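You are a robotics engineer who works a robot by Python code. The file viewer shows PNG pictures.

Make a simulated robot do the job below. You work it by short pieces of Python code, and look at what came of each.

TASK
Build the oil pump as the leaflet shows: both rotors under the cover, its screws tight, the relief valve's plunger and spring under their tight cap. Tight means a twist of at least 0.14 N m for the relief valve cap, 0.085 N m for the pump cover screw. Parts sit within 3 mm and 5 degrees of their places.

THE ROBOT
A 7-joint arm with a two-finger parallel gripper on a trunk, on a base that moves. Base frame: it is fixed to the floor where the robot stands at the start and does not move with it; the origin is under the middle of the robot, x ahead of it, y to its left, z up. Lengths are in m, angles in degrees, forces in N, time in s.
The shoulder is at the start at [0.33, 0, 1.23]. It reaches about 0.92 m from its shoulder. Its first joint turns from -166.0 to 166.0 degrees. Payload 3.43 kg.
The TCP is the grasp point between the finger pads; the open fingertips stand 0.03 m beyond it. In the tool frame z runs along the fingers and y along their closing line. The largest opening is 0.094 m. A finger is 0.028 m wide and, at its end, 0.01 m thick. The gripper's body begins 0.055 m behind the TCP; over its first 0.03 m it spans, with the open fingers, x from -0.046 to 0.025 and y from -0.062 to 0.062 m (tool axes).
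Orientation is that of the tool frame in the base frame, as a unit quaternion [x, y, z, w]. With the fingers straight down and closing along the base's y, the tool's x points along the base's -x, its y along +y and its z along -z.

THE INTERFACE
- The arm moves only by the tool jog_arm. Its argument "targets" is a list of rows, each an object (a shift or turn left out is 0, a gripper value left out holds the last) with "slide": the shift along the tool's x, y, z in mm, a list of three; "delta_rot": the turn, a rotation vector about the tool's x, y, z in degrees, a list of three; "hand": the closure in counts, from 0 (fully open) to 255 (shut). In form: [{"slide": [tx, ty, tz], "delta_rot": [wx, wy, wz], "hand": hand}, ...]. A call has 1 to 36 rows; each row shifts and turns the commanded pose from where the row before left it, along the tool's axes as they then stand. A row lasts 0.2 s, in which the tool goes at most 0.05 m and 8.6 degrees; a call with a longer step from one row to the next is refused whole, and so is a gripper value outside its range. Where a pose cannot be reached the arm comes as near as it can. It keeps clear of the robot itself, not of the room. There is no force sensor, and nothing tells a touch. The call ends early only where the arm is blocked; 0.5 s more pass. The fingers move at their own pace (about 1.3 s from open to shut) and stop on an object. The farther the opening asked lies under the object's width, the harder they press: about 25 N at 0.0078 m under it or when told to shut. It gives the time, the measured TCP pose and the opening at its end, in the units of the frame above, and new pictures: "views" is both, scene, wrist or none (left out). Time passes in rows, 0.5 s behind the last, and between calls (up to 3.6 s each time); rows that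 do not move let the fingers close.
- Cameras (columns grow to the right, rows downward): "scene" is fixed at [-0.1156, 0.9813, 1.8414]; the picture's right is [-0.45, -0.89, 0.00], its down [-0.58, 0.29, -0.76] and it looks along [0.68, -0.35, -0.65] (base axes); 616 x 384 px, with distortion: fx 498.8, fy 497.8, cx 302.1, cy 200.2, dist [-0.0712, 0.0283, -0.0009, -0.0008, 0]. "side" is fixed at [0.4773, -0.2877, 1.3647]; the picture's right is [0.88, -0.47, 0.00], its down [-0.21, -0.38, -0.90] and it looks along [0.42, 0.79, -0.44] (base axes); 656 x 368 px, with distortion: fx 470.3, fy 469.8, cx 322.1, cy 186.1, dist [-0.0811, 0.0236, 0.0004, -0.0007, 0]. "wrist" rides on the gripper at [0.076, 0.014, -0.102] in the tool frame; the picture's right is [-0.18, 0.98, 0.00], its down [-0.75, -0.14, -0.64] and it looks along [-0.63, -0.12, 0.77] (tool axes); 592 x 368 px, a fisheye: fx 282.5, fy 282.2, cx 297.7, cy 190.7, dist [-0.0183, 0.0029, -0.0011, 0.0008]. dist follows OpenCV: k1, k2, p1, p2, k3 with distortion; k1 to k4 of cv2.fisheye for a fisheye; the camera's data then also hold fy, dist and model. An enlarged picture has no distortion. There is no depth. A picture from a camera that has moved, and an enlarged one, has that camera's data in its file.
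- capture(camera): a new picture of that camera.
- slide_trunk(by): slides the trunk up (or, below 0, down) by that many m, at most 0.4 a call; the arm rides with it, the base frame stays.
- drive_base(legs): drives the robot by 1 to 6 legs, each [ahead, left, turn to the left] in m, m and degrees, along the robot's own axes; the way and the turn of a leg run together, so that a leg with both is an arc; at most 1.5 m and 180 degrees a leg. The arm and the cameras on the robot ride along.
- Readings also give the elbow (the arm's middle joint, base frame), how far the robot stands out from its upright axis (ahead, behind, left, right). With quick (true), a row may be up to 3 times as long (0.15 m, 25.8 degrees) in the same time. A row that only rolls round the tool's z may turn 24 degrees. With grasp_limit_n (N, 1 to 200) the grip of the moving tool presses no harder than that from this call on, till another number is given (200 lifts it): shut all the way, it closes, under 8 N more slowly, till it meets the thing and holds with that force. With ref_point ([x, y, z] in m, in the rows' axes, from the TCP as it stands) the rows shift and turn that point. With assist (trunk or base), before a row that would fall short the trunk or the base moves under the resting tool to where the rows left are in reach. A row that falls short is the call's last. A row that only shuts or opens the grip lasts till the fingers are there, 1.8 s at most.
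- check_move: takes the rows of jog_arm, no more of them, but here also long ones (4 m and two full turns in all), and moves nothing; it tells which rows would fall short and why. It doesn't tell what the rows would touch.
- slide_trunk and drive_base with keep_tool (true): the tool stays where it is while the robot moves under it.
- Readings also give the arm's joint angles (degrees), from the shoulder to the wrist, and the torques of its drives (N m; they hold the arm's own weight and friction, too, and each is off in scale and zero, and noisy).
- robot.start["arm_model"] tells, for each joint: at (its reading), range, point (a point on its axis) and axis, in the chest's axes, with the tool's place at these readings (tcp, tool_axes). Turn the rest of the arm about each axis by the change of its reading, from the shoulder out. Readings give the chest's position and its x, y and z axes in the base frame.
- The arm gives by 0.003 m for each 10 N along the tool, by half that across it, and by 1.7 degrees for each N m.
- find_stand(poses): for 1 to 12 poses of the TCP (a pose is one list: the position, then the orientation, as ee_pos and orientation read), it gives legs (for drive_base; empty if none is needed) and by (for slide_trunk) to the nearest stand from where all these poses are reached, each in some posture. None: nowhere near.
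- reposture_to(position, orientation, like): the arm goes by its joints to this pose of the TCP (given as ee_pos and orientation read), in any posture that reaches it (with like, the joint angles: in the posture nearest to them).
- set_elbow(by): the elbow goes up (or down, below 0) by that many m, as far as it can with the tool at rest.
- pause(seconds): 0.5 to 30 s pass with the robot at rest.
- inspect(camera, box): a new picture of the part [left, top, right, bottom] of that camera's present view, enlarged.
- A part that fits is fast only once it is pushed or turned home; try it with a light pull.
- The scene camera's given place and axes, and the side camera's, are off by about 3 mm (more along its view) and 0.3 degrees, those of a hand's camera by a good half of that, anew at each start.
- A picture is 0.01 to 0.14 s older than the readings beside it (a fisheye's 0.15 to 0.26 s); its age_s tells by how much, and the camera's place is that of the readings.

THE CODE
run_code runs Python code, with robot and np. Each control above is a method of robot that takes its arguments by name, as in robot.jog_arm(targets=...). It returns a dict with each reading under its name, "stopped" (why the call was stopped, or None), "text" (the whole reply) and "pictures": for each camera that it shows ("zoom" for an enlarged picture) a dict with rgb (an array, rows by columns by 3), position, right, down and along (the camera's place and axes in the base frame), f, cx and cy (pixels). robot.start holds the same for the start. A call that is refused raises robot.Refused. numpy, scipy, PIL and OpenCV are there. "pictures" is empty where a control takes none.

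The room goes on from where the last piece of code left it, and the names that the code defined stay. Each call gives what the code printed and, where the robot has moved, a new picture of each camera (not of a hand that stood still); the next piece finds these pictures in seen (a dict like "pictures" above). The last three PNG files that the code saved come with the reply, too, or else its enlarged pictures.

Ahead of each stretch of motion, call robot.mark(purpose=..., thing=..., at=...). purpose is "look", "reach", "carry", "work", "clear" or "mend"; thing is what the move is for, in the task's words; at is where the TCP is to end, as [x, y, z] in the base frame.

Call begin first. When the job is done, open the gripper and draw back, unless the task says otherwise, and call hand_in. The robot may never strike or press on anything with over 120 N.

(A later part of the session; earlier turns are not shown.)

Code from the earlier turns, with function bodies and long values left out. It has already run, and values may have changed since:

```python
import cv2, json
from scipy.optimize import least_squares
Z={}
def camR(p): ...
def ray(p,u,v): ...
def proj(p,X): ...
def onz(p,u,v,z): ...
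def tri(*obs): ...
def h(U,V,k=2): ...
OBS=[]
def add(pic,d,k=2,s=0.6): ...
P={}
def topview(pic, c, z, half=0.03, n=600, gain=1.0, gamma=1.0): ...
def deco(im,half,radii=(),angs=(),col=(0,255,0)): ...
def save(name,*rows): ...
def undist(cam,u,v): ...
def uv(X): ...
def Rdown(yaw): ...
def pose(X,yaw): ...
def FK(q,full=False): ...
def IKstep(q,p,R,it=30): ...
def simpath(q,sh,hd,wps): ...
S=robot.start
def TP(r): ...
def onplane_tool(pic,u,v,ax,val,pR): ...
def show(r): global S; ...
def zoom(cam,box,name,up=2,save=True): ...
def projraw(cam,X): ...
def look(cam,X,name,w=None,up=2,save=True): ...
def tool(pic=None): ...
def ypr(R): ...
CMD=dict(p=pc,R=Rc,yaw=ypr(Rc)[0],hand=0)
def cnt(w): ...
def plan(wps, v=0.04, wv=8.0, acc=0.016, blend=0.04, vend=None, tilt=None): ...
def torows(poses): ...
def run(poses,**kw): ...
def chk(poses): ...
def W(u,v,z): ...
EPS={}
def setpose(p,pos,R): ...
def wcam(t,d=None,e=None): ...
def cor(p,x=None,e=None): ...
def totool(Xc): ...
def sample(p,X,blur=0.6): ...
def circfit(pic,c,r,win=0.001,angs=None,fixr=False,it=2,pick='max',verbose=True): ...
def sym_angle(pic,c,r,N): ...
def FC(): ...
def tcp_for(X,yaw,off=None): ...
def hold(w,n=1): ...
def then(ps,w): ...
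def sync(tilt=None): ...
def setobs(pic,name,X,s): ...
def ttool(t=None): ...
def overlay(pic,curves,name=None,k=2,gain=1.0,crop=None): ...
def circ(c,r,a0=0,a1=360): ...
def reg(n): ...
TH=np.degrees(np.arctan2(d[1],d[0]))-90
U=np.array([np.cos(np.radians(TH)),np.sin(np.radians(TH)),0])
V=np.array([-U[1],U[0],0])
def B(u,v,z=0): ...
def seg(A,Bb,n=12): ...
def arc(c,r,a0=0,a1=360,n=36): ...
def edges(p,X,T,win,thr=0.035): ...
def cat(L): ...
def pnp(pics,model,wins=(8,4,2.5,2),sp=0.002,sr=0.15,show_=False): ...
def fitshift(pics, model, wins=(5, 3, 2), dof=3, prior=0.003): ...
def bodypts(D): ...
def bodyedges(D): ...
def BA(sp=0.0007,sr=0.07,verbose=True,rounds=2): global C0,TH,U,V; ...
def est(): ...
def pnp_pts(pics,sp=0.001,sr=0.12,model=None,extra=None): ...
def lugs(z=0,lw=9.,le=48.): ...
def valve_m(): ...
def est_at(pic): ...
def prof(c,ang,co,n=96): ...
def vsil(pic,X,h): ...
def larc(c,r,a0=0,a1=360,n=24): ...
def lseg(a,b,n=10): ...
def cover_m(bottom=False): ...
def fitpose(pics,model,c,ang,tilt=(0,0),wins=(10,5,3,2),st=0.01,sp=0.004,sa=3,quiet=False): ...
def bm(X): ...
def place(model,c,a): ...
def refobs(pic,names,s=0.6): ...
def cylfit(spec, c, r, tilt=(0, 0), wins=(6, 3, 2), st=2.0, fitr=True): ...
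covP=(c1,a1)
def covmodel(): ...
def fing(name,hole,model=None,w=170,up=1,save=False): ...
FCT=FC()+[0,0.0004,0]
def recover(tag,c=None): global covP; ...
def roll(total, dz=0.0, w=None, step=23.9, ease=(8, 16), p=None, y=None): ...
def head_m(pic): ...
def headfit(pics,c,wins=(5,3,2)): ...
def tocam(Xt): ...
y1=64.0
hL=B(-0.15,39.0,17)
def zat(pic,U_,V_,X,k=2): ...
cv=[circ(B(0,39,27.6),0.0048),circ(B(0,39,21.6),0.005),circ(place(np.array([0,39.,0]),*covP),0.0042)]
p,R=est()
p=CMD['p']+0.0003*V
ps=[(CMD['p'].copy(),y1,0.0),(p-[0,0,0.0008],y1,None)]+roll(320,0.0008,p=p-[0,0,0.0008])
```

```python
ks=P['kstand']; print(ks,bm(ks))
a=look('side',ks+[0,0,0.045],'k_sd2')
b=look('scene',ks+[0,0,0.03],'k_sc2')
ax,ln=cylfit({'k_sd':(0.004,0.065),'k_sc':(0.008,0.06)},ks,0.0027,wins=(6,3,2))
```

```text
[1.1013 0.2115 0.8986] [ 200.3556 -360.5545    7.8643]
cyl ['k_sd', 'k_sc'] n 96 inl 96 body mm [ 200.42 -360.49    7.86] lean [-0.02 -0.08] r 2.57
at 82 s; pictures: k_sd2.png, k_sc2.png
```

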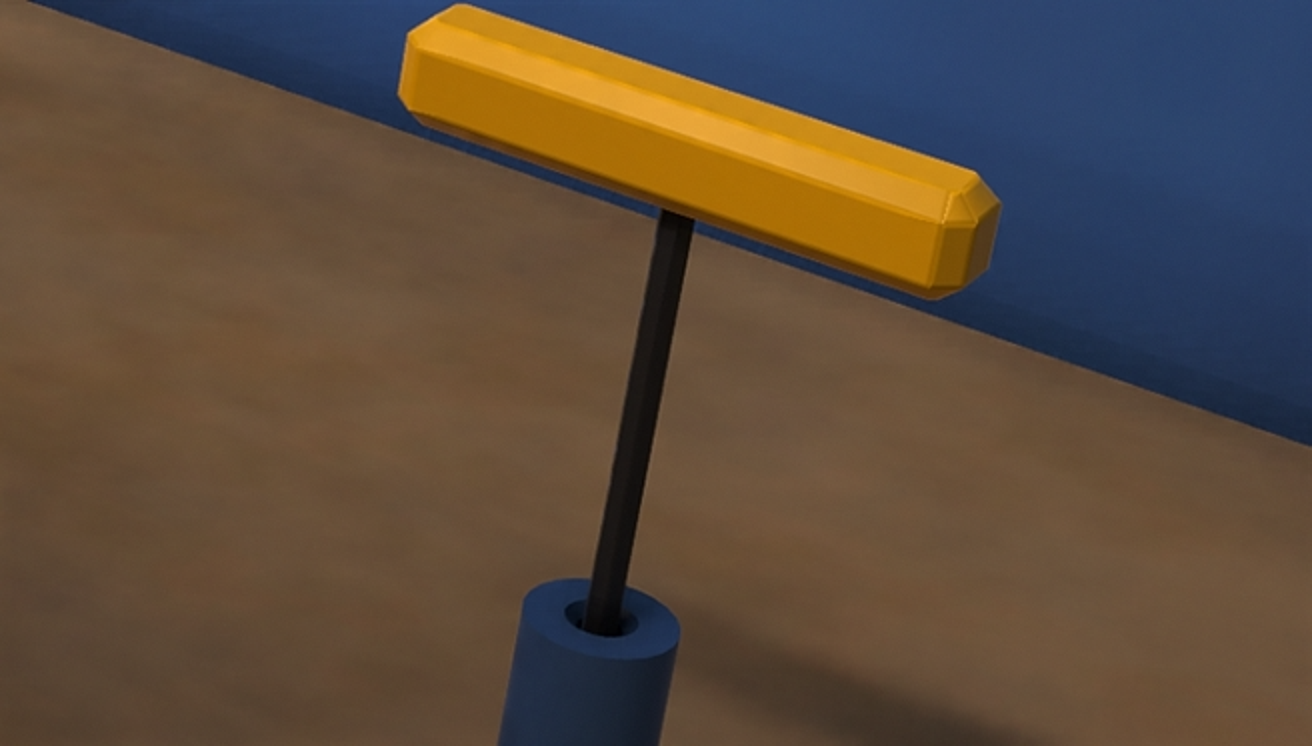

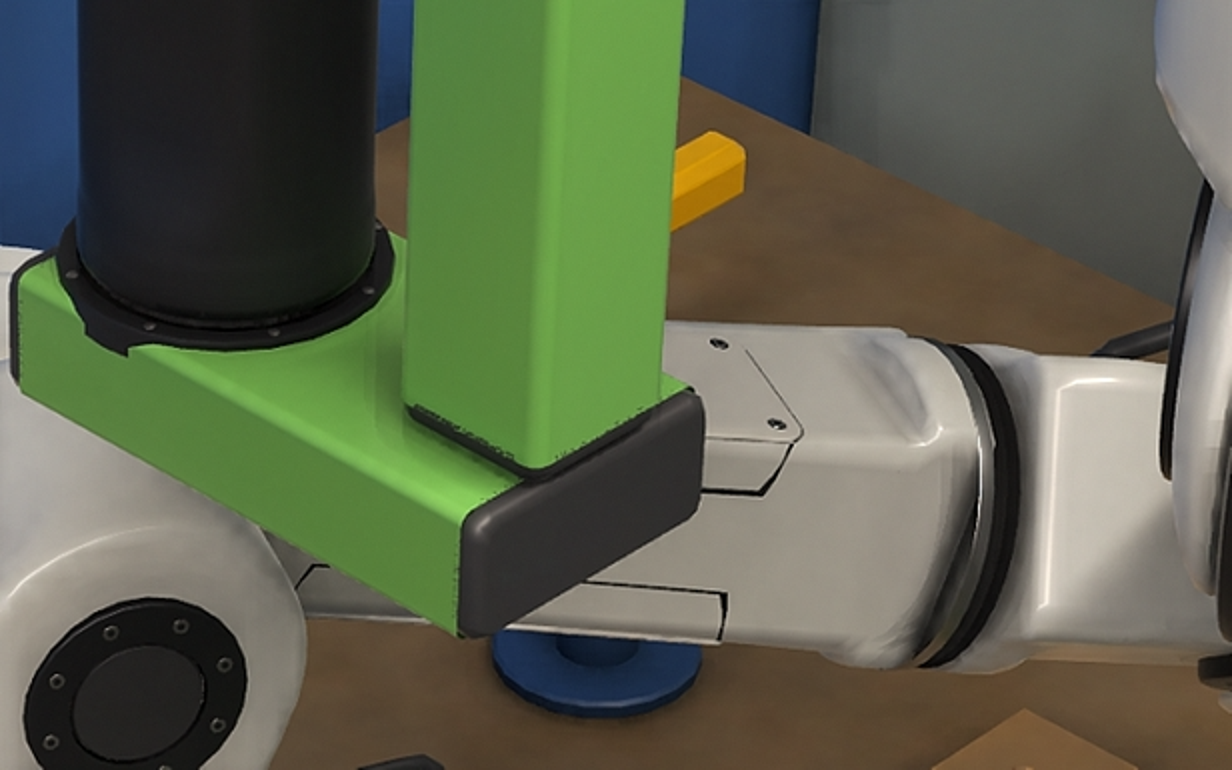

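```python
kx=ax.copy()
def hpts(x):
    L,w,hh,c,z,th=x; d=np.array([np.cos(th),np.sin(th),0]); n=np.array([-d[1],d[0],0]); zc=np.array([0,0,1.]); o=np.r_[kx[:2],z]
    f=lambda a,b,cc:o+a*d+b*n+cc*zc   # d toward +V, n toward the robot
    return [('k_sd2',(420,52),f(L-c,w,hh-c)),('k_sd2',(412,110),f(L-c,w,-hh+c)),('k_sd2',(944,222),f(-L+c,w,hh-c)),('k_sd2',(932,288),f(-L+c,w,-hh+c)),
            ('k_sd2',(947,193),f(-L+c,w-c,hh)),('k_sd2',(975,172),f(-L+c,-w+c,hh)),('k_sd2',(462,4),f(L-c,-w+c,hh)),('k_sd2',(974,229),f(-L,w-c,hh-c)),
            ('k_sc',(517,254),f(L-c,w,hh-c)),('k_sc',(516,286),f(L-c,w,-hh+c)),('k_sc',(719,140),f(-L+c,w,hh-c)),('k_sc',(717,173),f(-L+c,w,-hh+c)),('k_sc',(686,116),f(-L+c,-w+c,hh))]
s=least_squares(lambda x:np.concatenate([proj(cor(n),X)[0]-h(*q) for n,q,X in hpts(x)]),[0.045,0.008,0.009,0.003,0.985,np.radians(TH+90)],x_scale=[1e-3]*5+[1e-2],loss='soft_l1')
print(s.x[:5]*1000,np.degrees(s.x[5])-TH,np.round(s.fun,1)); KH=s.x.copy()
```

```text
[ 44.6351   7.7885   8.8794   3.6805 982.5116] 90.0517158658831 [-0.1 -1.3 -0.9 -0.5 -3.1  0.6 -3.7 -1.1  3.  -0.3  0.8  0.9 -1.   0.  -0.4 -3.   0.3  0.3  0.   1.  -0.6  1.7 -0.8  1.7 -0.   0.1]
at 82 s; pictures: none, as the robot has not moved
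```

```python
p=CMD['p'].copy(); y=CMD['yaw']; yk=TH-90
robot.mark(purpose='clear',thing='pump cover screw',at=list(p+[0,0,0.04]))
r=run([(p+[0,0,0.0007],y,0.024)])
p=CMD['p'].copy()
kc=np.r_[kx[:2],KH[4]]
t=tcp_for(kc+[0,0,0.009+0.012],yk,FCT)
ps=plan([([p[0],p[1],1.0],y+8,0.034),([t[0]-0.10,t[1]+0.11,1.075],yk-55,0.034),([t[0],t[1],1.075],yk,0.034),(t,yk,0.034)],blend=[0.02,0.08,0.015],v=0.04,wv=8.5,acc=0.012)
chk(ps)
robot.mark(purpose='reach',thing='hex key',at=list(t-[0,0,0.035]))
r=run(ps)
a=look('wrist',kc,'k_w3',w=220)
b=look('side',kc,'k_sd3')
b=look('side',B(0,0,20),'s_sd15')
b=look('scene',B(0,0,20),'s_sc15',save=False)
hdL=headfit(['s_sd15','s_sc15'],B(0,39,26));hdR=headfit(['s_sd15','s_sc15'],B(0,-39,26))
```

```text
t 83.1 stop None pos [0.7883 0.5309 0.944 ] yaw/tilt [103.81  -0.16  -0.02] w 0.024 
  q [62.5, 52.8, -98.8, 127.4, -125.1, 105.5, 156.4] 
  tau [0.96, 16.29, 5.62, 4.31, 1.36, -0.16, -0.14] elbow [-0.119 -0.265  1.08 ] chest [0.5346, 0.3887, 1.3095]
  rows 1 cam-tool [0.7892 0.5323 0.9448] [103.74  -0.24   0.02] minus cmd (mm) [1.35 1.17 0.91]
26 every row is in reach
t 88.7 stop None pos [1.1007 0.2115 1.0344] yaw/tilt [-72.75   0.04   0.25] w 0.0337 
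  q [70.4, 85.6, -95.3, 64.8, -91.6, 83.2, -95.4] 
  tau [1.12, 32.11, 7.79, 1.3, 1.33, -0.24, -0.04] elbow [-0.128 -0.358  1.279] chest [0.5339, 0.3896, 1.31]
  rows 26 cam-tool [1.1023 0.2117 1.0332] [-72.57   0.09   0.26] minus cmd (mm) [ 0.86 -0.17 -0.22]
head ['s_sd15', 's_sc15'] inl 80 / 96 body mm [ 0.06 39.03 25.93]
head ['s_sd15', 's_sc15'] inl 75 / 96 body mm [  0.01 -39.17  25.94]
at 89 s; pictures: scene, wrist, side, k_w3.png, k_sd3.png, s_sd15.png
```

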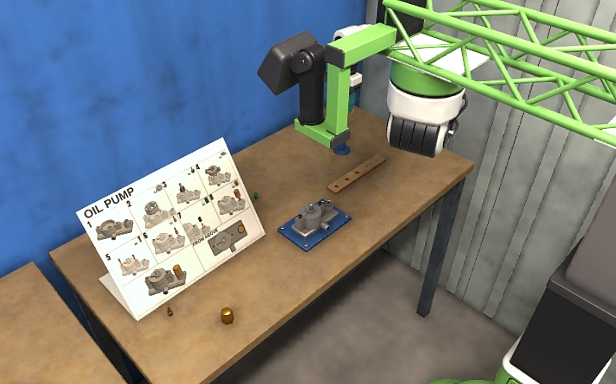

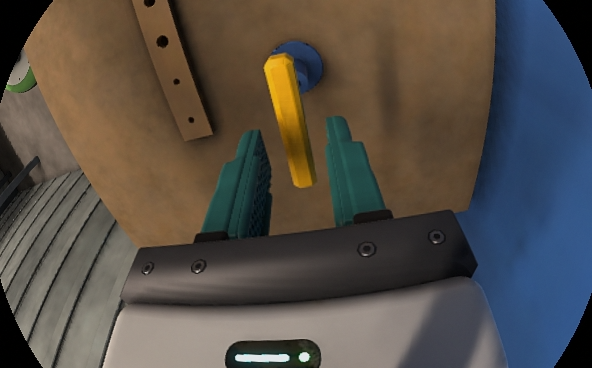

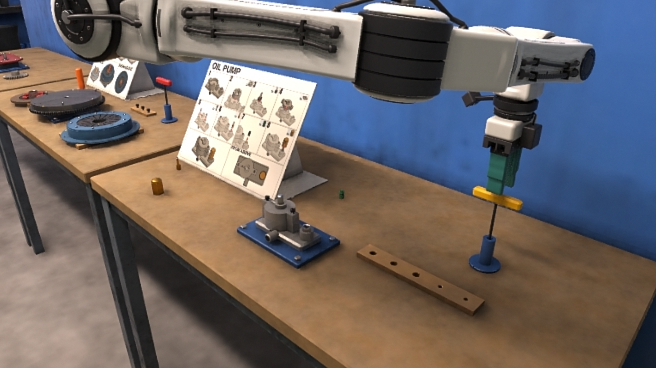

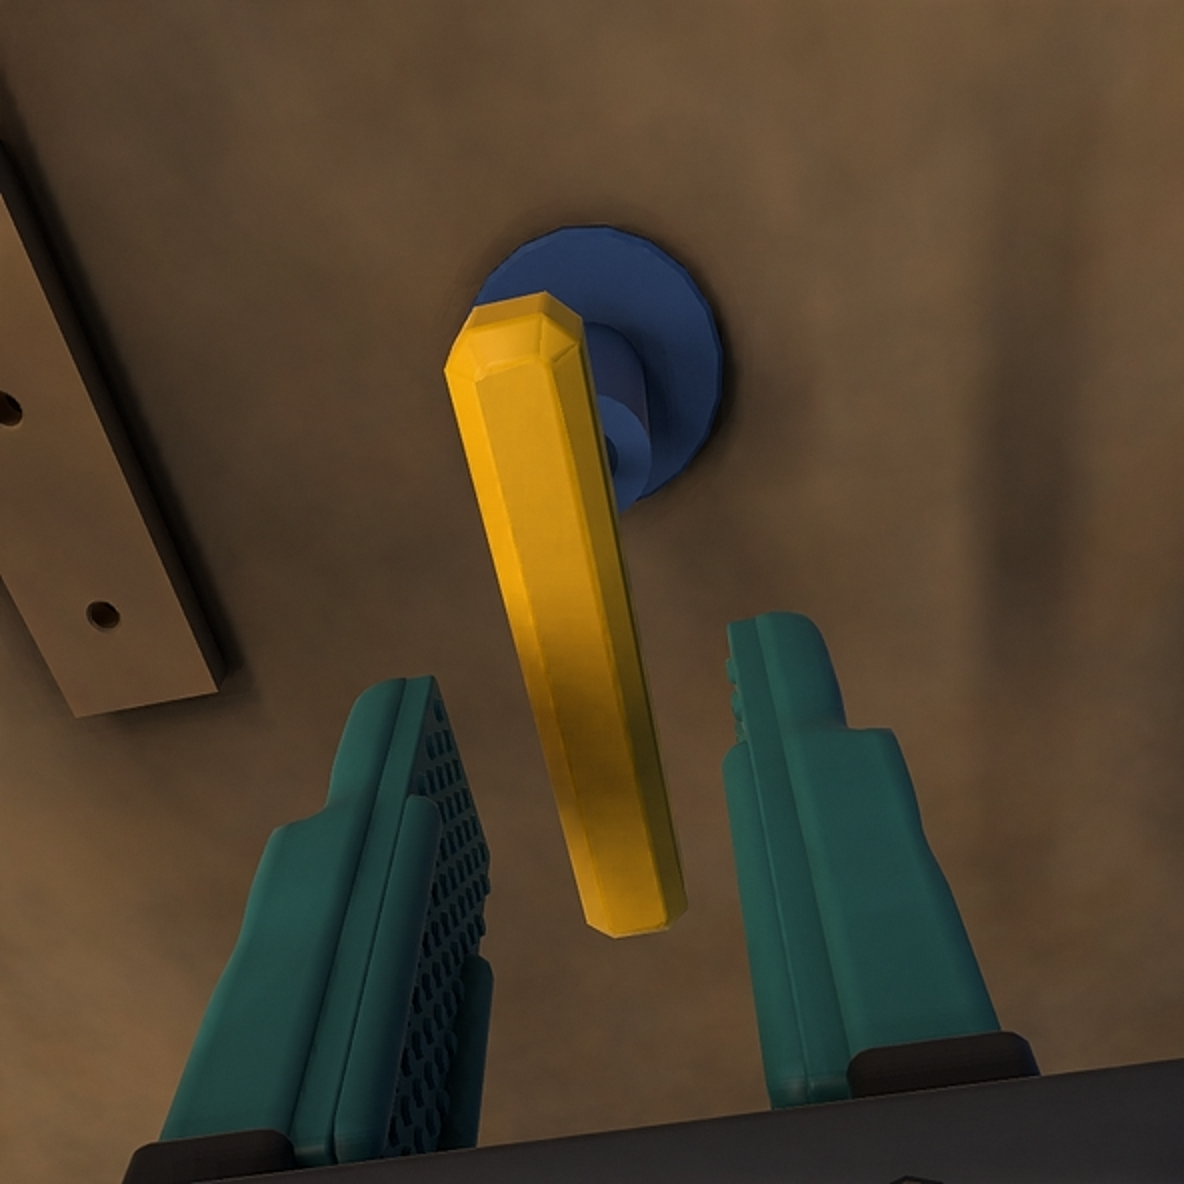

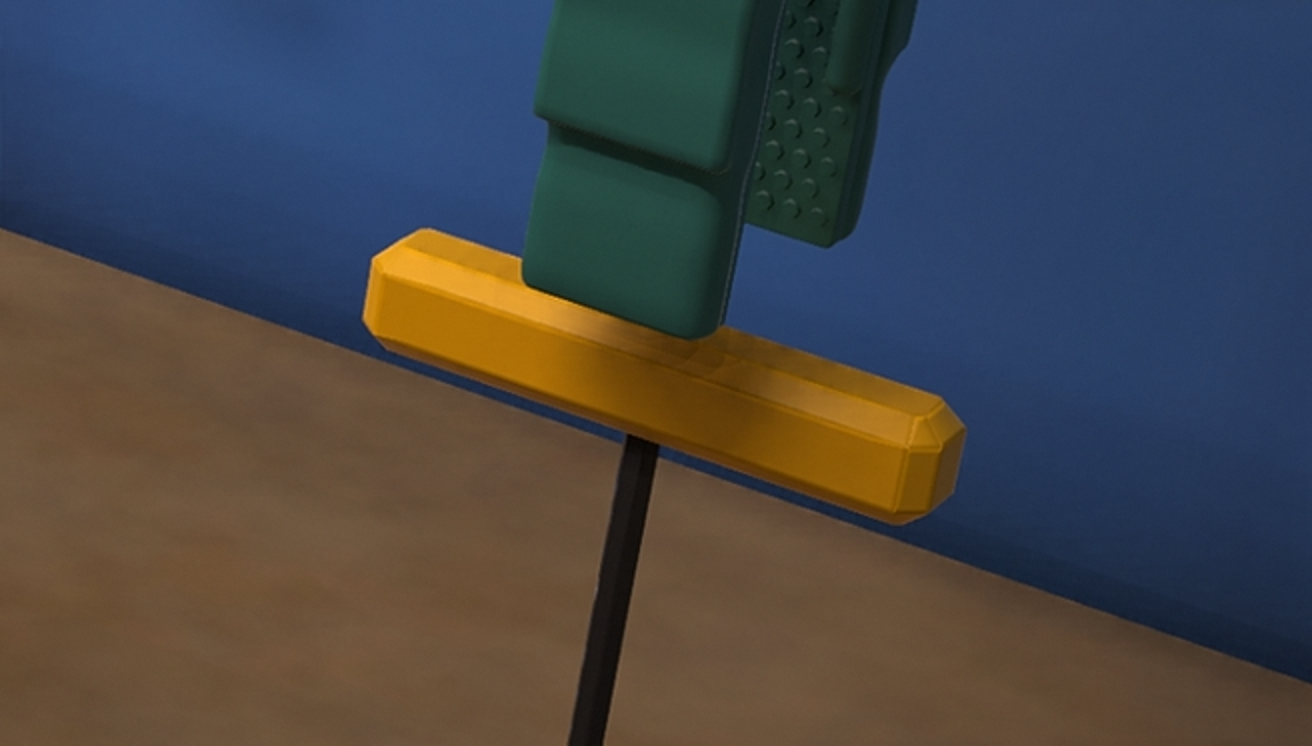

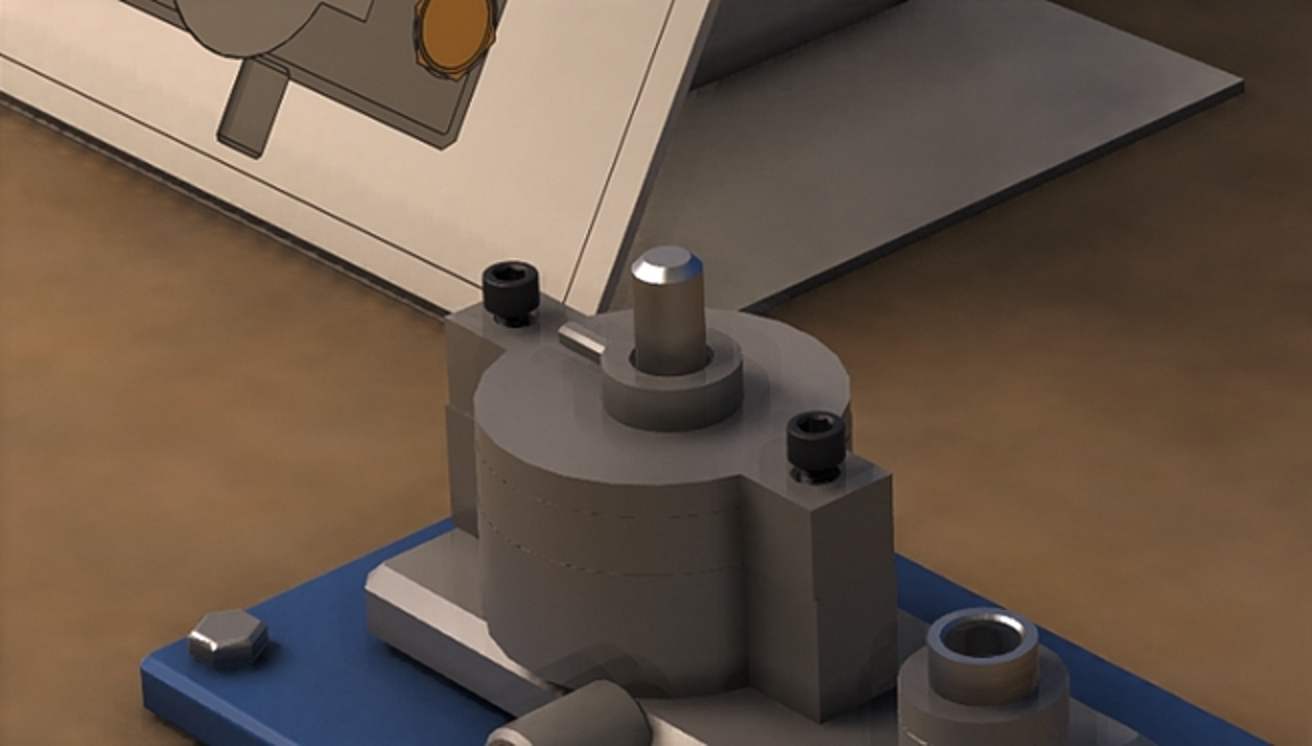

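```python
def key_m():
    # mm; origin in the middle of the handle, x along it
    L,w,hh,c=45,8,9,3.9; Lc=L-c
    return cat([lseg((-Lc,s*(w-c),hh),(Lc,s*(w-c),hh),24) for s in(1,-1)]+[lseg((s*Lc,-w+c,hh),(s*Lc,w-c,hh),8) for s in(1,-1)]+[lseg((-Lc,s*w,hh-c),(Lc,s*w,hh-c),24) for s in(1,-1)])
for n,(a,b) in dict(kA=(41.1,4.1),kB=(41.1,-4.1),kC=(-41.1,4.1),kD=(-41.1,-4.1)).items(): P[n]=kc+(a*V-b*U)/1000+[0,0,0.009]
add('k_w3',dict(kA=(476,377),kB=(548,366),kC=(615,938),kD=(668,930),rNRt=(76,717),rFRt=(218,692)),s=1.5)
P['T_c34']=tocam(FCT+[-0.0137,0.01685+0.0012,0]); add('k_sd3',dict(T_c34=(829,247)),s=1.0)
pnp_pts(['k_w3','k_sd3'],sp=0.0012)
p,R=est(); d=bm(p+R@FCT)-bm(kc); print('fingertips minus handle centre',d,ypr(R))
for o in OBS:
    if o[0]=='k_w3': print(o[1],np.round(proj(cor('k_w3'),P[o[1]])[0]-o[2:4],1))
```

```text
pnp ['k_w3', 'k_sd3'] n 14 rms 0.57 eps [ 1.17 -0.59 -1.16] [-0.081  0.062 -0.034]
fingertips minus handle centre [ 1.6074 -1.42   19.7184] [-72.6055   0.0286   0.1814]
kA [1.  0.7]
kB [ 1.  -1.4]
kC [-0.1  0.5]
kD [-0.2  0.5]
rNRt [-1.2  1.1]
rFRt [-0.6  0.7]
at 89 s; pictures: none, as the robot has not moved
```

```python
g=CMD['p']+(-1.4*U+1.3*V)/1000-[0,0,0.0337]
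ps=plan([(g+[0,0,0.02],yk+0.2,0.03),(g,yk+0.2,0.026)],v=0.013,acc=0.006,blend=0.005)
r=run(ps)
a=look('wrist',kc,'k_w4',w=260)
b=look('side',kc-[0,0,0.01],'k_sd4')
```

```text
t 90.1 stop None pos [1.1005 0.2106 0.9991] yaw/tilt [-72.34   0.14   0.19] w 0.0256 
  q [70.2, 83.0, -96.9, 63.9, -93.1, 80.6, -96.0] 
  tau [1.56, 31.95, 7.73, 1.39, 1.33, -0.26, -0.11] elbow [-0.128 -0.355  1.259] chest [0.534, 0.3896, 1.3099]
  rows 5 cam-tool [1.0999 0.2107 0.9989] [-72.39   0.14   0.26] minus cmd (mm) [ 0.2  -1.96 -0.89]
at 90 s; pictures: scene, wrist, side, k_w4.png, k_sd4.png
```

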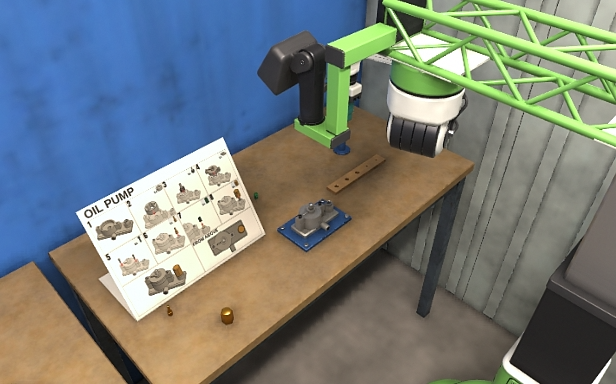

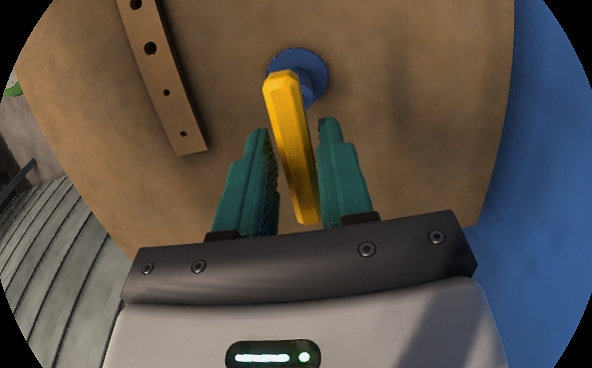

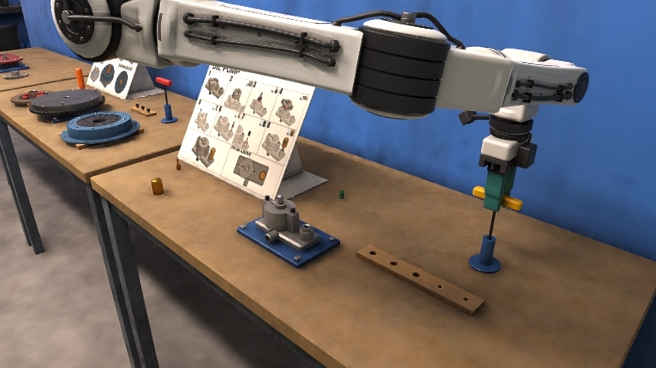

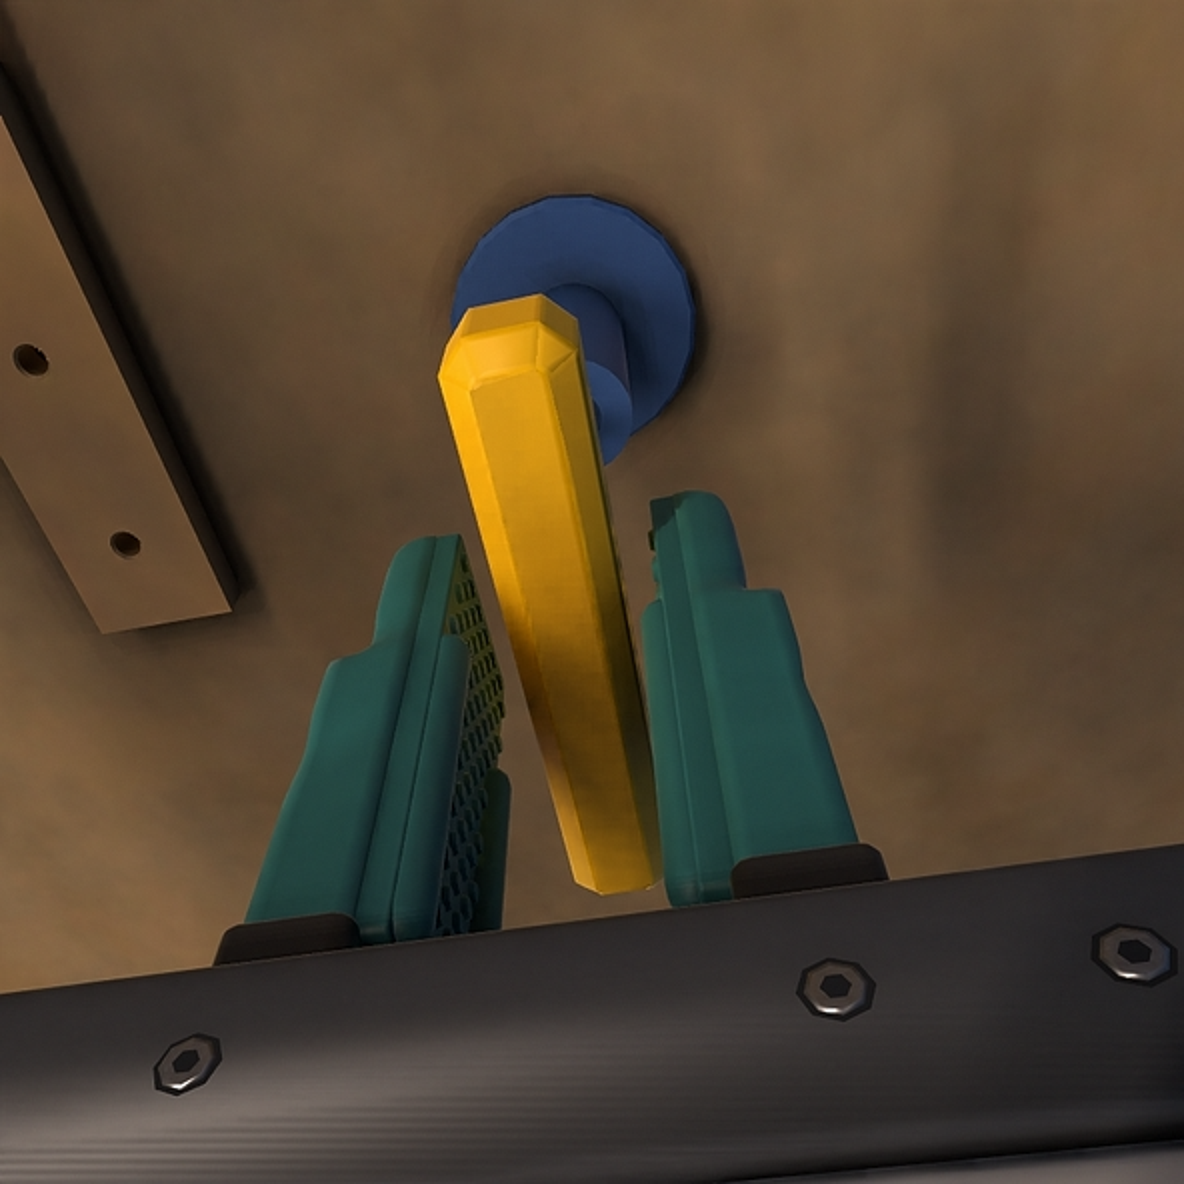

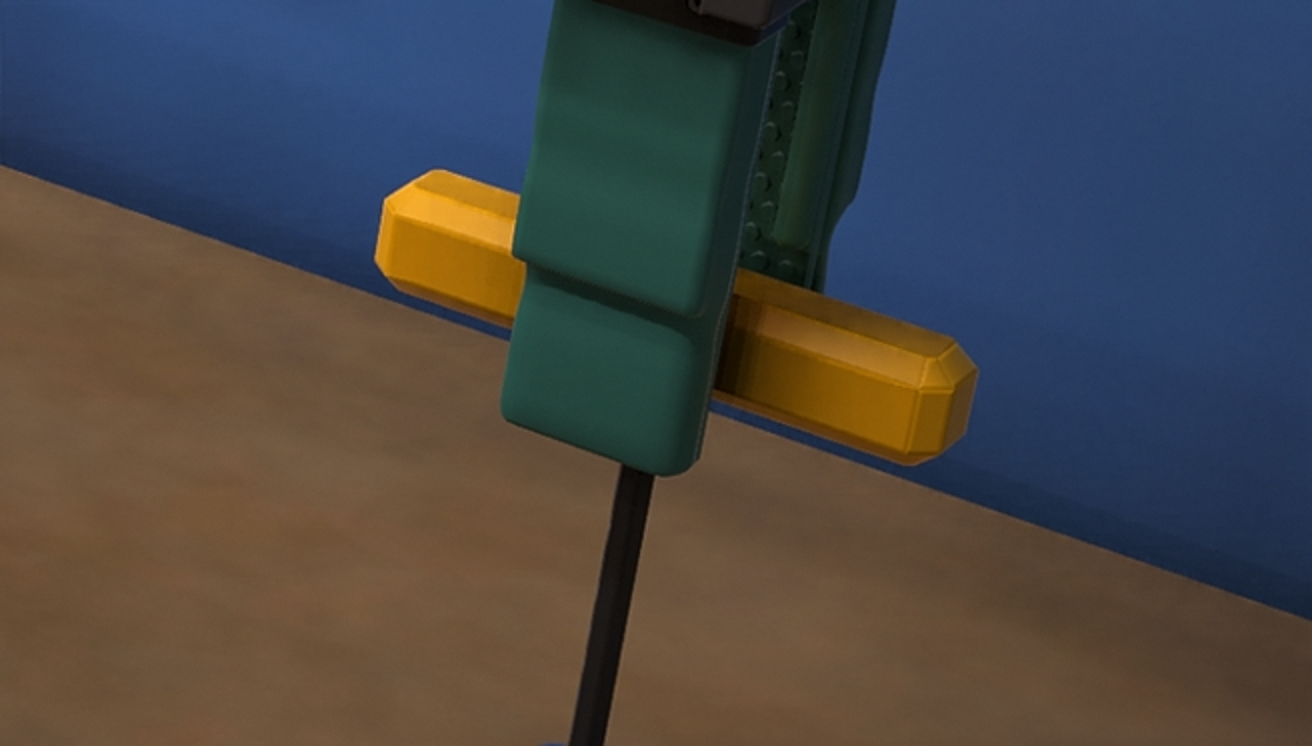

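```python
add('k_w4',dict(kA=(470,389),kB=(546,375),kC=(602,893),kD=(649,887),rNRt=(103,633),rFRt=(232,611)),s=1.5)
pnp_pts(['k_w4'],sp=0.0012)
p,R=est(); d=bm(p+R@FCT)-bm(kc); print('fingertips minus handle centre',d,ypr(R))
print('key tip in tool frame',(np.r_[kx[:2],0.845]-p)@R*1000-FCT*[1000,1000,0])
```

```text
pnp ['k_w4'] n 12 rms 0.46 eps [0.86 1.56 1.11] [-0.049 -0.007  0.016]
fingertips minus handle centre [ -0.3802   0.5456 -12.4177] [-72.3697   0.0897   0.2491]
key tip in tool frame [ -0.7409  -0.1629 155.0252]
at 90 s; pictures: none, as the robot has not moved
```

```python
p=CMD['p']-0.0006*V+0.0002*U; y=CMD['yaw']
r=run([(p,y,None),(p,y,0.0)])
a=look('wrist',kc,'k_w5',w=260)
b=look('side',kc-[0,0,0.04],'k_sd5')
```

```text
t 90.9 stop None pos [1.1006 0.2105 0.999 ] yaw/tilt [-72.34   0.14   0.19] w 0.0152 
  q [70.2, 83.0, -96.9, 63.9, -93.2, 80.5, -96.0] 
  tau [0.84, 31.39, 7.65, 1.57, 1.39, -0.19, -0.05] elbow [-0.128 -0.355  1.259] chest [0.5339, 0.3896, 1.3099]
  rows 2 cam-tool [1.1    0.2107 0.9988] [-72.4    0.13   0.26] minus cmd (mm) [-0.08 -1.47 -0.97]
at 91 s; pictures: scene, wrist, side, k_w5.png, k_sd5.png
```

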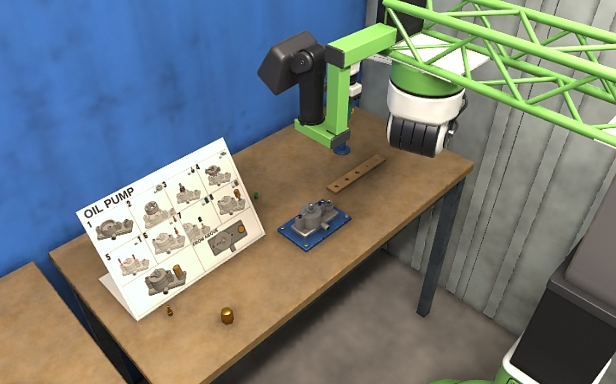

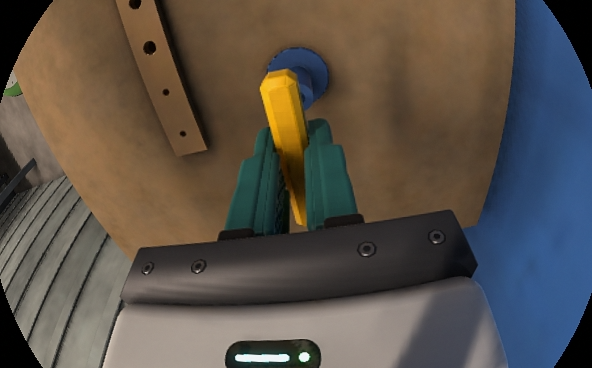

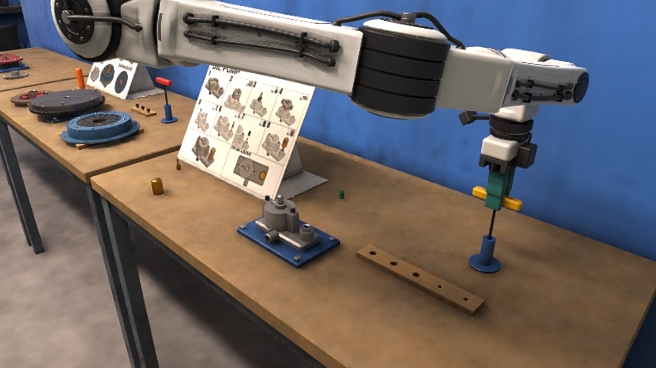

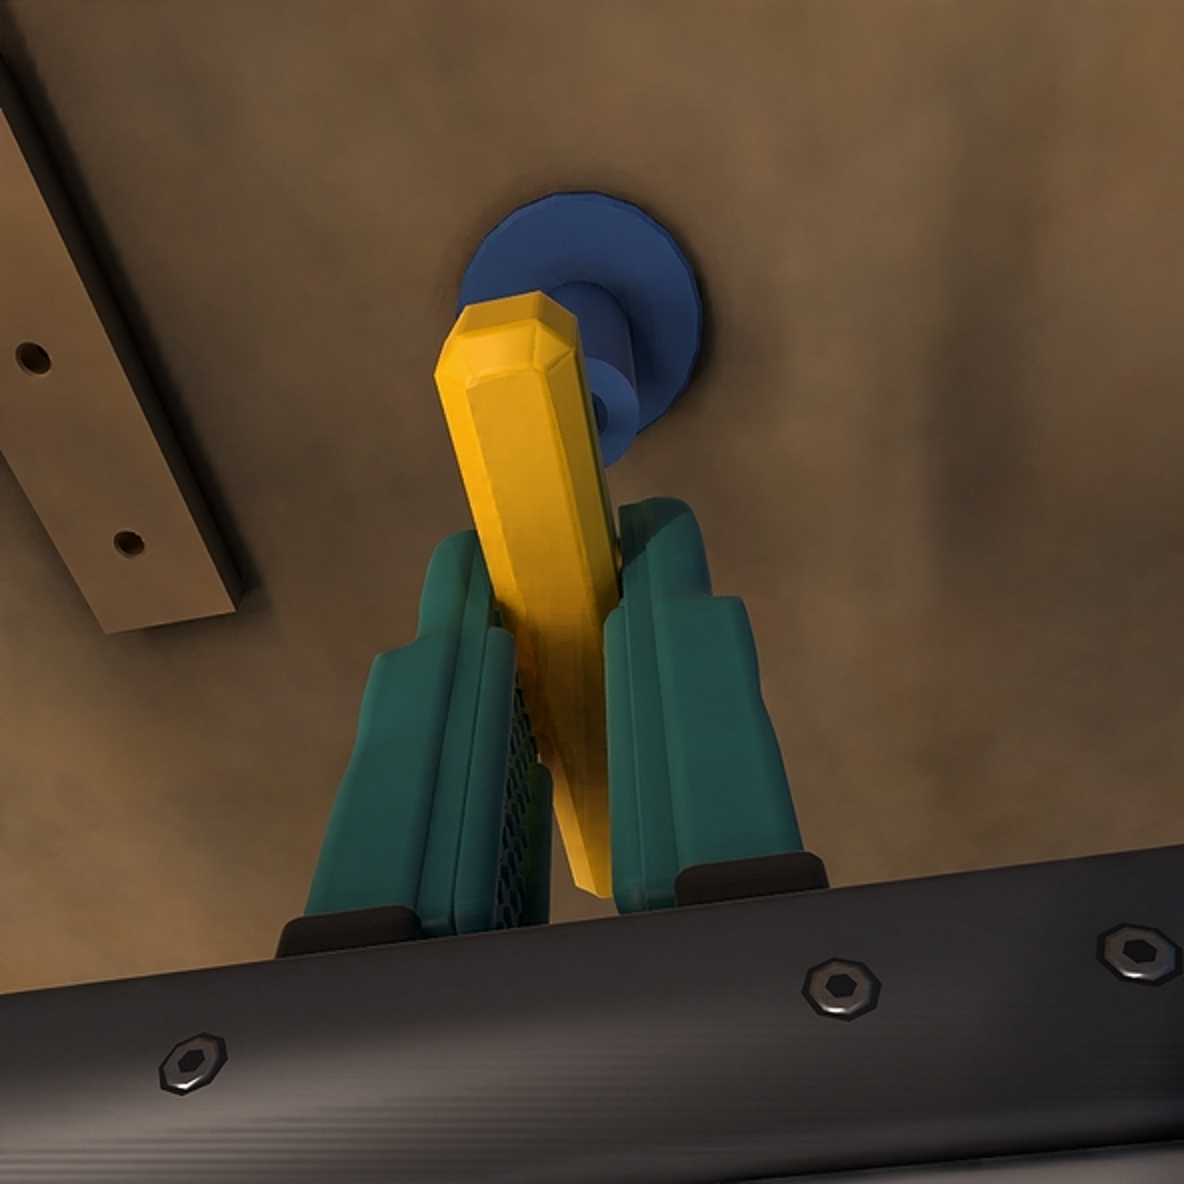

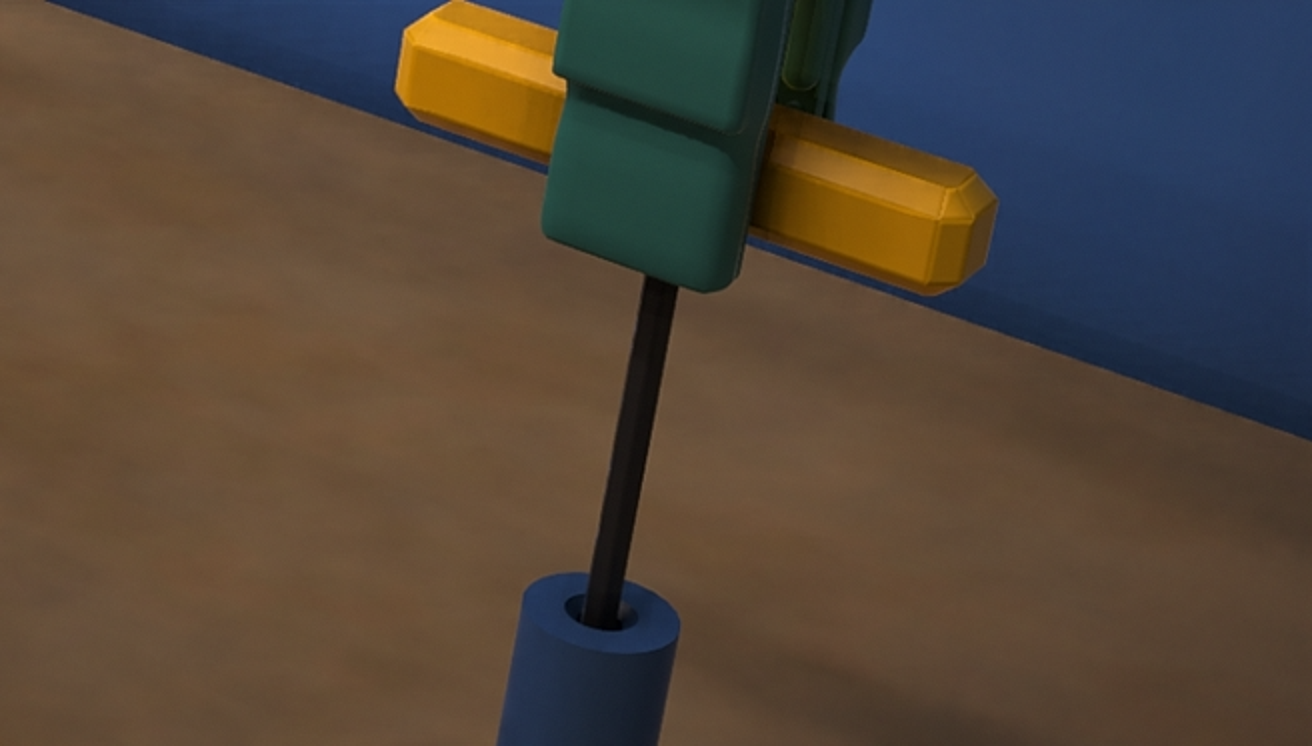

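```python
def across(pic,c,z0,z1,half=0.004,n=33):
    p=cor(pic); w=c-p['position']; w[2]=0; w/=np.linalg.norm(w); lat=np.array([-w[1],w[0],0])
    zz=np.linspace(z0,z1,120); s=np.linspace(-half,half,n)
    X=np.r_[c[:2],0]+zz[:,None,None]*np.array([0,0,1.])+s[None,:,None]*lat
    I=sample(p,X,0.01).mean(0).mean(1)
    print(pic,'view dir (body)',round(np.degrees(np.arctan2(w[1],w[0]))-TH,1)); return s,I
for n in('k_sd2','k_sd1','k_sc'):
    s,I=across(n,kx,0.91,0.955); print(np.round(s*1000,2)[4:-4]);print(np.round(I,1)[4:-4])
cylfit({'k_sd2':(0.01,0.06)},kx,0.0026);cylfit({'k_sc':(0.01,0.06)},kx,0.0026)
ims=[]
for c,L,ang in((hdR,('s_sd15','s_sc15','s_w7'),21.7),(hdL,('s_sd15','s_sc15','s_w14'),13.7)):
    ims.append([deco(topview(n,c,c[2]-0.0003,0.007,450,4,0.7),0.007,[0.005],ang+60*np.arange(6)) for n in L])
save('t1',*ims)
save('t2',[cv2.resize(np.clip(Z['k_sd2']['rgb'][90:330,270:370]*3.,0,255).astype(np.uint8),None,fx=4,fy=4,interpolation=cv2.INTER_CUBIC)])
```

```text
k_sd2 view dir (body) 21.2
[-3.   -2.75 -2.5  -2.25 -2.   -1.75 -1.5  -1.25 -1.   -0.75 -0.5  -0.25  0.    0.25  0.5   0.75  1.    1.25  1.5   1.75  2.    2.25  2.5   2.75
  3.  ]
[84.4 58.1 23.  13.6 16.5 16.9 16.8 16.8 17.  17.1 17.7 19.1 21.8 23.6 23.9 23.7 23.7 23.8 23.7 22.3 24.  39.9 66.5 83.2 83.6]
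k_sd1 view dir (body) 21.2
[-3.   -2.75 -2.5  -2.25 -2.   -1.75 -1.5  -1.25 -1.   -0.75 -0.5  -0.25  0.    0.25  0.5   0.75  1.    1.25  1.5   1.75  2.    2.25  2.5   2.75
  3.  ]
[106.1  77.6  31.9  16.4  19.1  19.8  19.7  19.6  18.6  17.2  17.9  20.1  22.7  24.6  24.9  25.   25.   25.2  25.   22.8  25.1  46.4  80.1 101.9
 103.2]
k_sc view dir (body) -50.0
[-3.   -2.75 -2.5  -2.25 -2.   -1.75 -1.5  -1.25 -1.   -0.75 -0.5  -0.25  0.    0.25  0.5   0.75  1.    1.25  1.5   1.75  2.    2.25  2.5   2.75
  3.  ]
[72.5 54.1 34.9 23.4 21.3 23.6 25.5 26.2 27.  28.3 29.7 30.5 30.8 30.8 30.9 30.8 30.2 28.5 25.5 22.2 21.1 26.5 41.  59.9 75.2]
cyl ['k_sd2'] n 48 inl 48 body mm [ 200.55 -360.57    7.86] lean [ 0.03 -0.06] r 2.49
cyl ['k_sc'] n 48 inl 48 body mm [ 200.4  -360.47    7.86] lean [-0.05 -0.04] r 2.65
at 91 s; pictures: t1.png, t2.png
```

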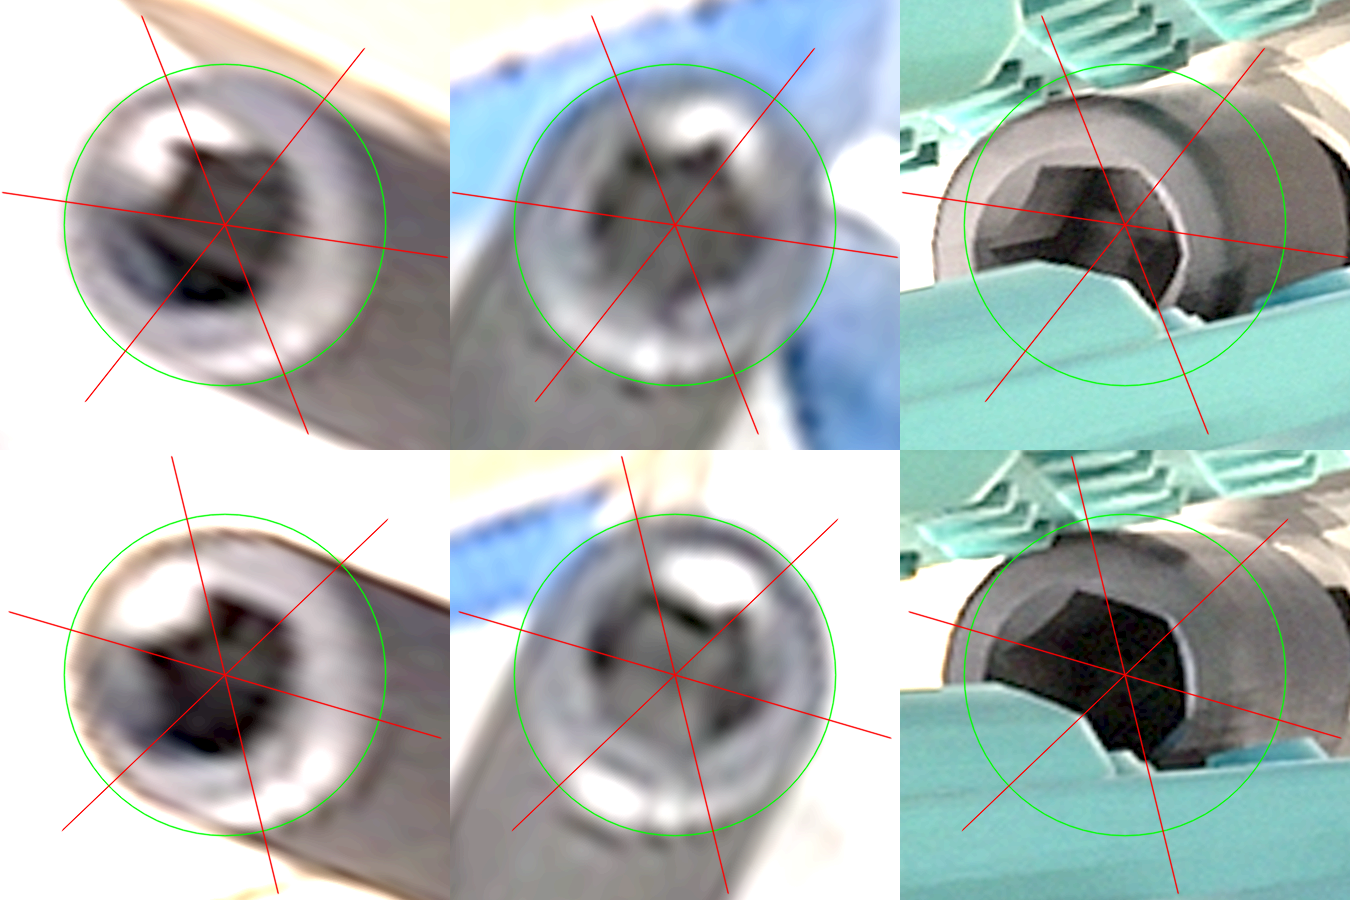

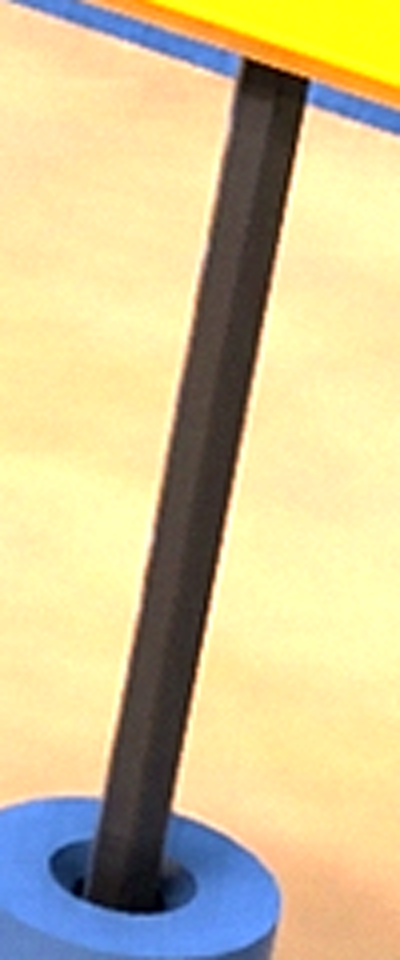

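```python
KP=CMD['p'].copy(); KY=CMD['yaw']
p=CMD['p'].copy(); yR=29.0
TIP=np.array([FCT[0]-0.0003,FCT[1],0.157])
t=tcp_for(hdR+[0,0,0.008],yR,TIP); print(t)
ps=plan([([p[0],p[1],1.085],KY,None),([p[0]-0.05,p[1]+0.04,1.11],KY+18,None),([t[0],t[1],1.115],yR,None),(t,yR,None)],blend=[0.012,0.03,0.012],v=0.04,wv=8.5,acc=0.01)
chk(ps)
t2=t-[0,0,0.011]
chk(ps+[(t2,yR,None),(t2,-120,None),(t2,-262,None),(t2,-120,None),(t2,47,None)])
tl=tcp_for(hdL+[0,0,0.008],73,TIP)
chk(ps+[(t+[0,0,0.025],yR,None),(tl+[0,0,0.025],73,None),(tl-[0,0,0.011],73,None),(tl-[0,0,0.011],-80,None),(tl-[0,0,0.011],-236,None)])
```

```text
[0.8122 0.4566 1.0817]
18 every row is in reach
23 every row is in reach
23 every row is in reach
at 91 s; pictures: scene, wrist, side
```

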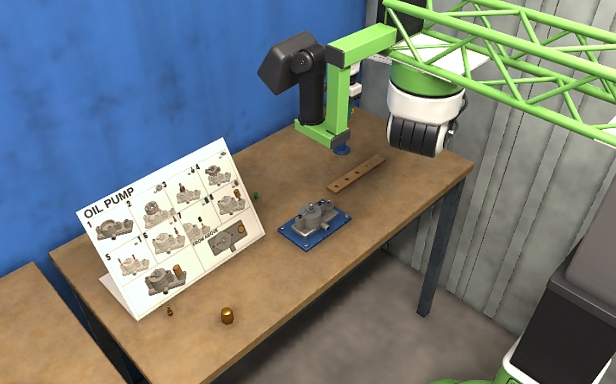

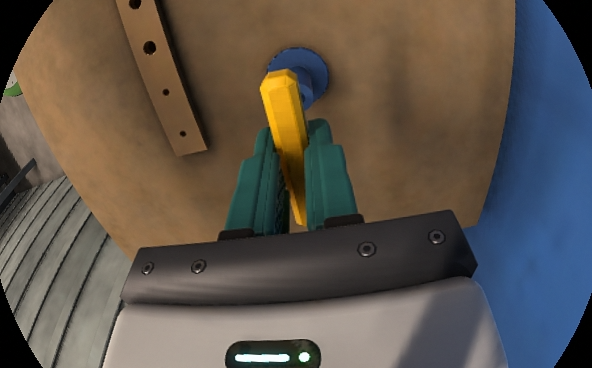

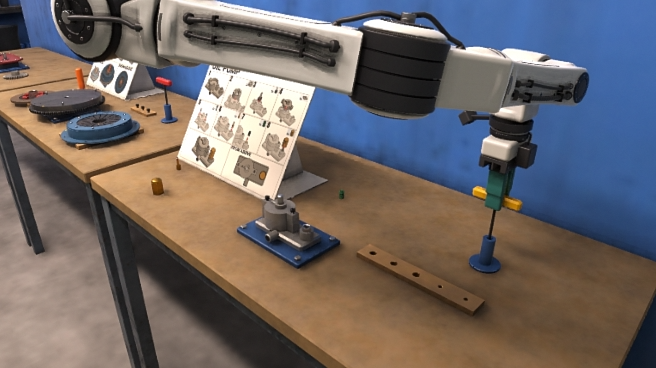

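```python
ps=plan([([p[0],p[1],1.115],KY,None),([t[0],t[1],1.12],yR,None),(t,yR,None)],blend=[0.025,0.014],v=0.035,wv=8.5,acc=0.01)
for x in ps[:7]: print(np.round((x[0]-p)*1000,1),round(x[1],1))
chk(ps)
robot.mark(purpose='carry',thing='hex key',at=list(t-[0,0,0.011]))
r=run(ps)
a=look('wrist',hdR,'k_w6',w=98)
b=look('side',hdR+[0,0,0.01],'k_sd6')
b=look('scene',hdR+[0,0,0.01],'k_sc6')
```

```text
[0.  0.  9.8] -72.1
[ 0.   0.  29.3] -72.1
[ 0.   0.  58.7] -72.1
[-0.1  0.  92.9] -72.1
[-15.4  13.  115.4] -66.7
[-39.   33.1 115.9] -58.4
[-62.7  53.3 116.3] -50.1
19 every row is in reach
t 95.2 stop None pos [0.812  0.4567 1.0829] yaw/tilt [28.49 -0.06  0.22] w 0.0152 
  q [67.7, 89.3, -93.5, 133.6, -92.8, 87.7, -125.4] 
  tau [0.74, 19.94, 6.53, 0.96, 1.28, -0.3, -0.12] elbow [-0.115 -0.349  1.305] chest [0.5364, 0.3886, 1.3078]
  rows 19 cam-tool [0.8118 0.4579 1.0826] [28.59 -0.25  0.23] minus cmd (mm) [-0.37  1.21  0.86]
at 95 s; pictures: scene, wrist, side, k_w6.png, k_sd6.png, k_sc6.png
```

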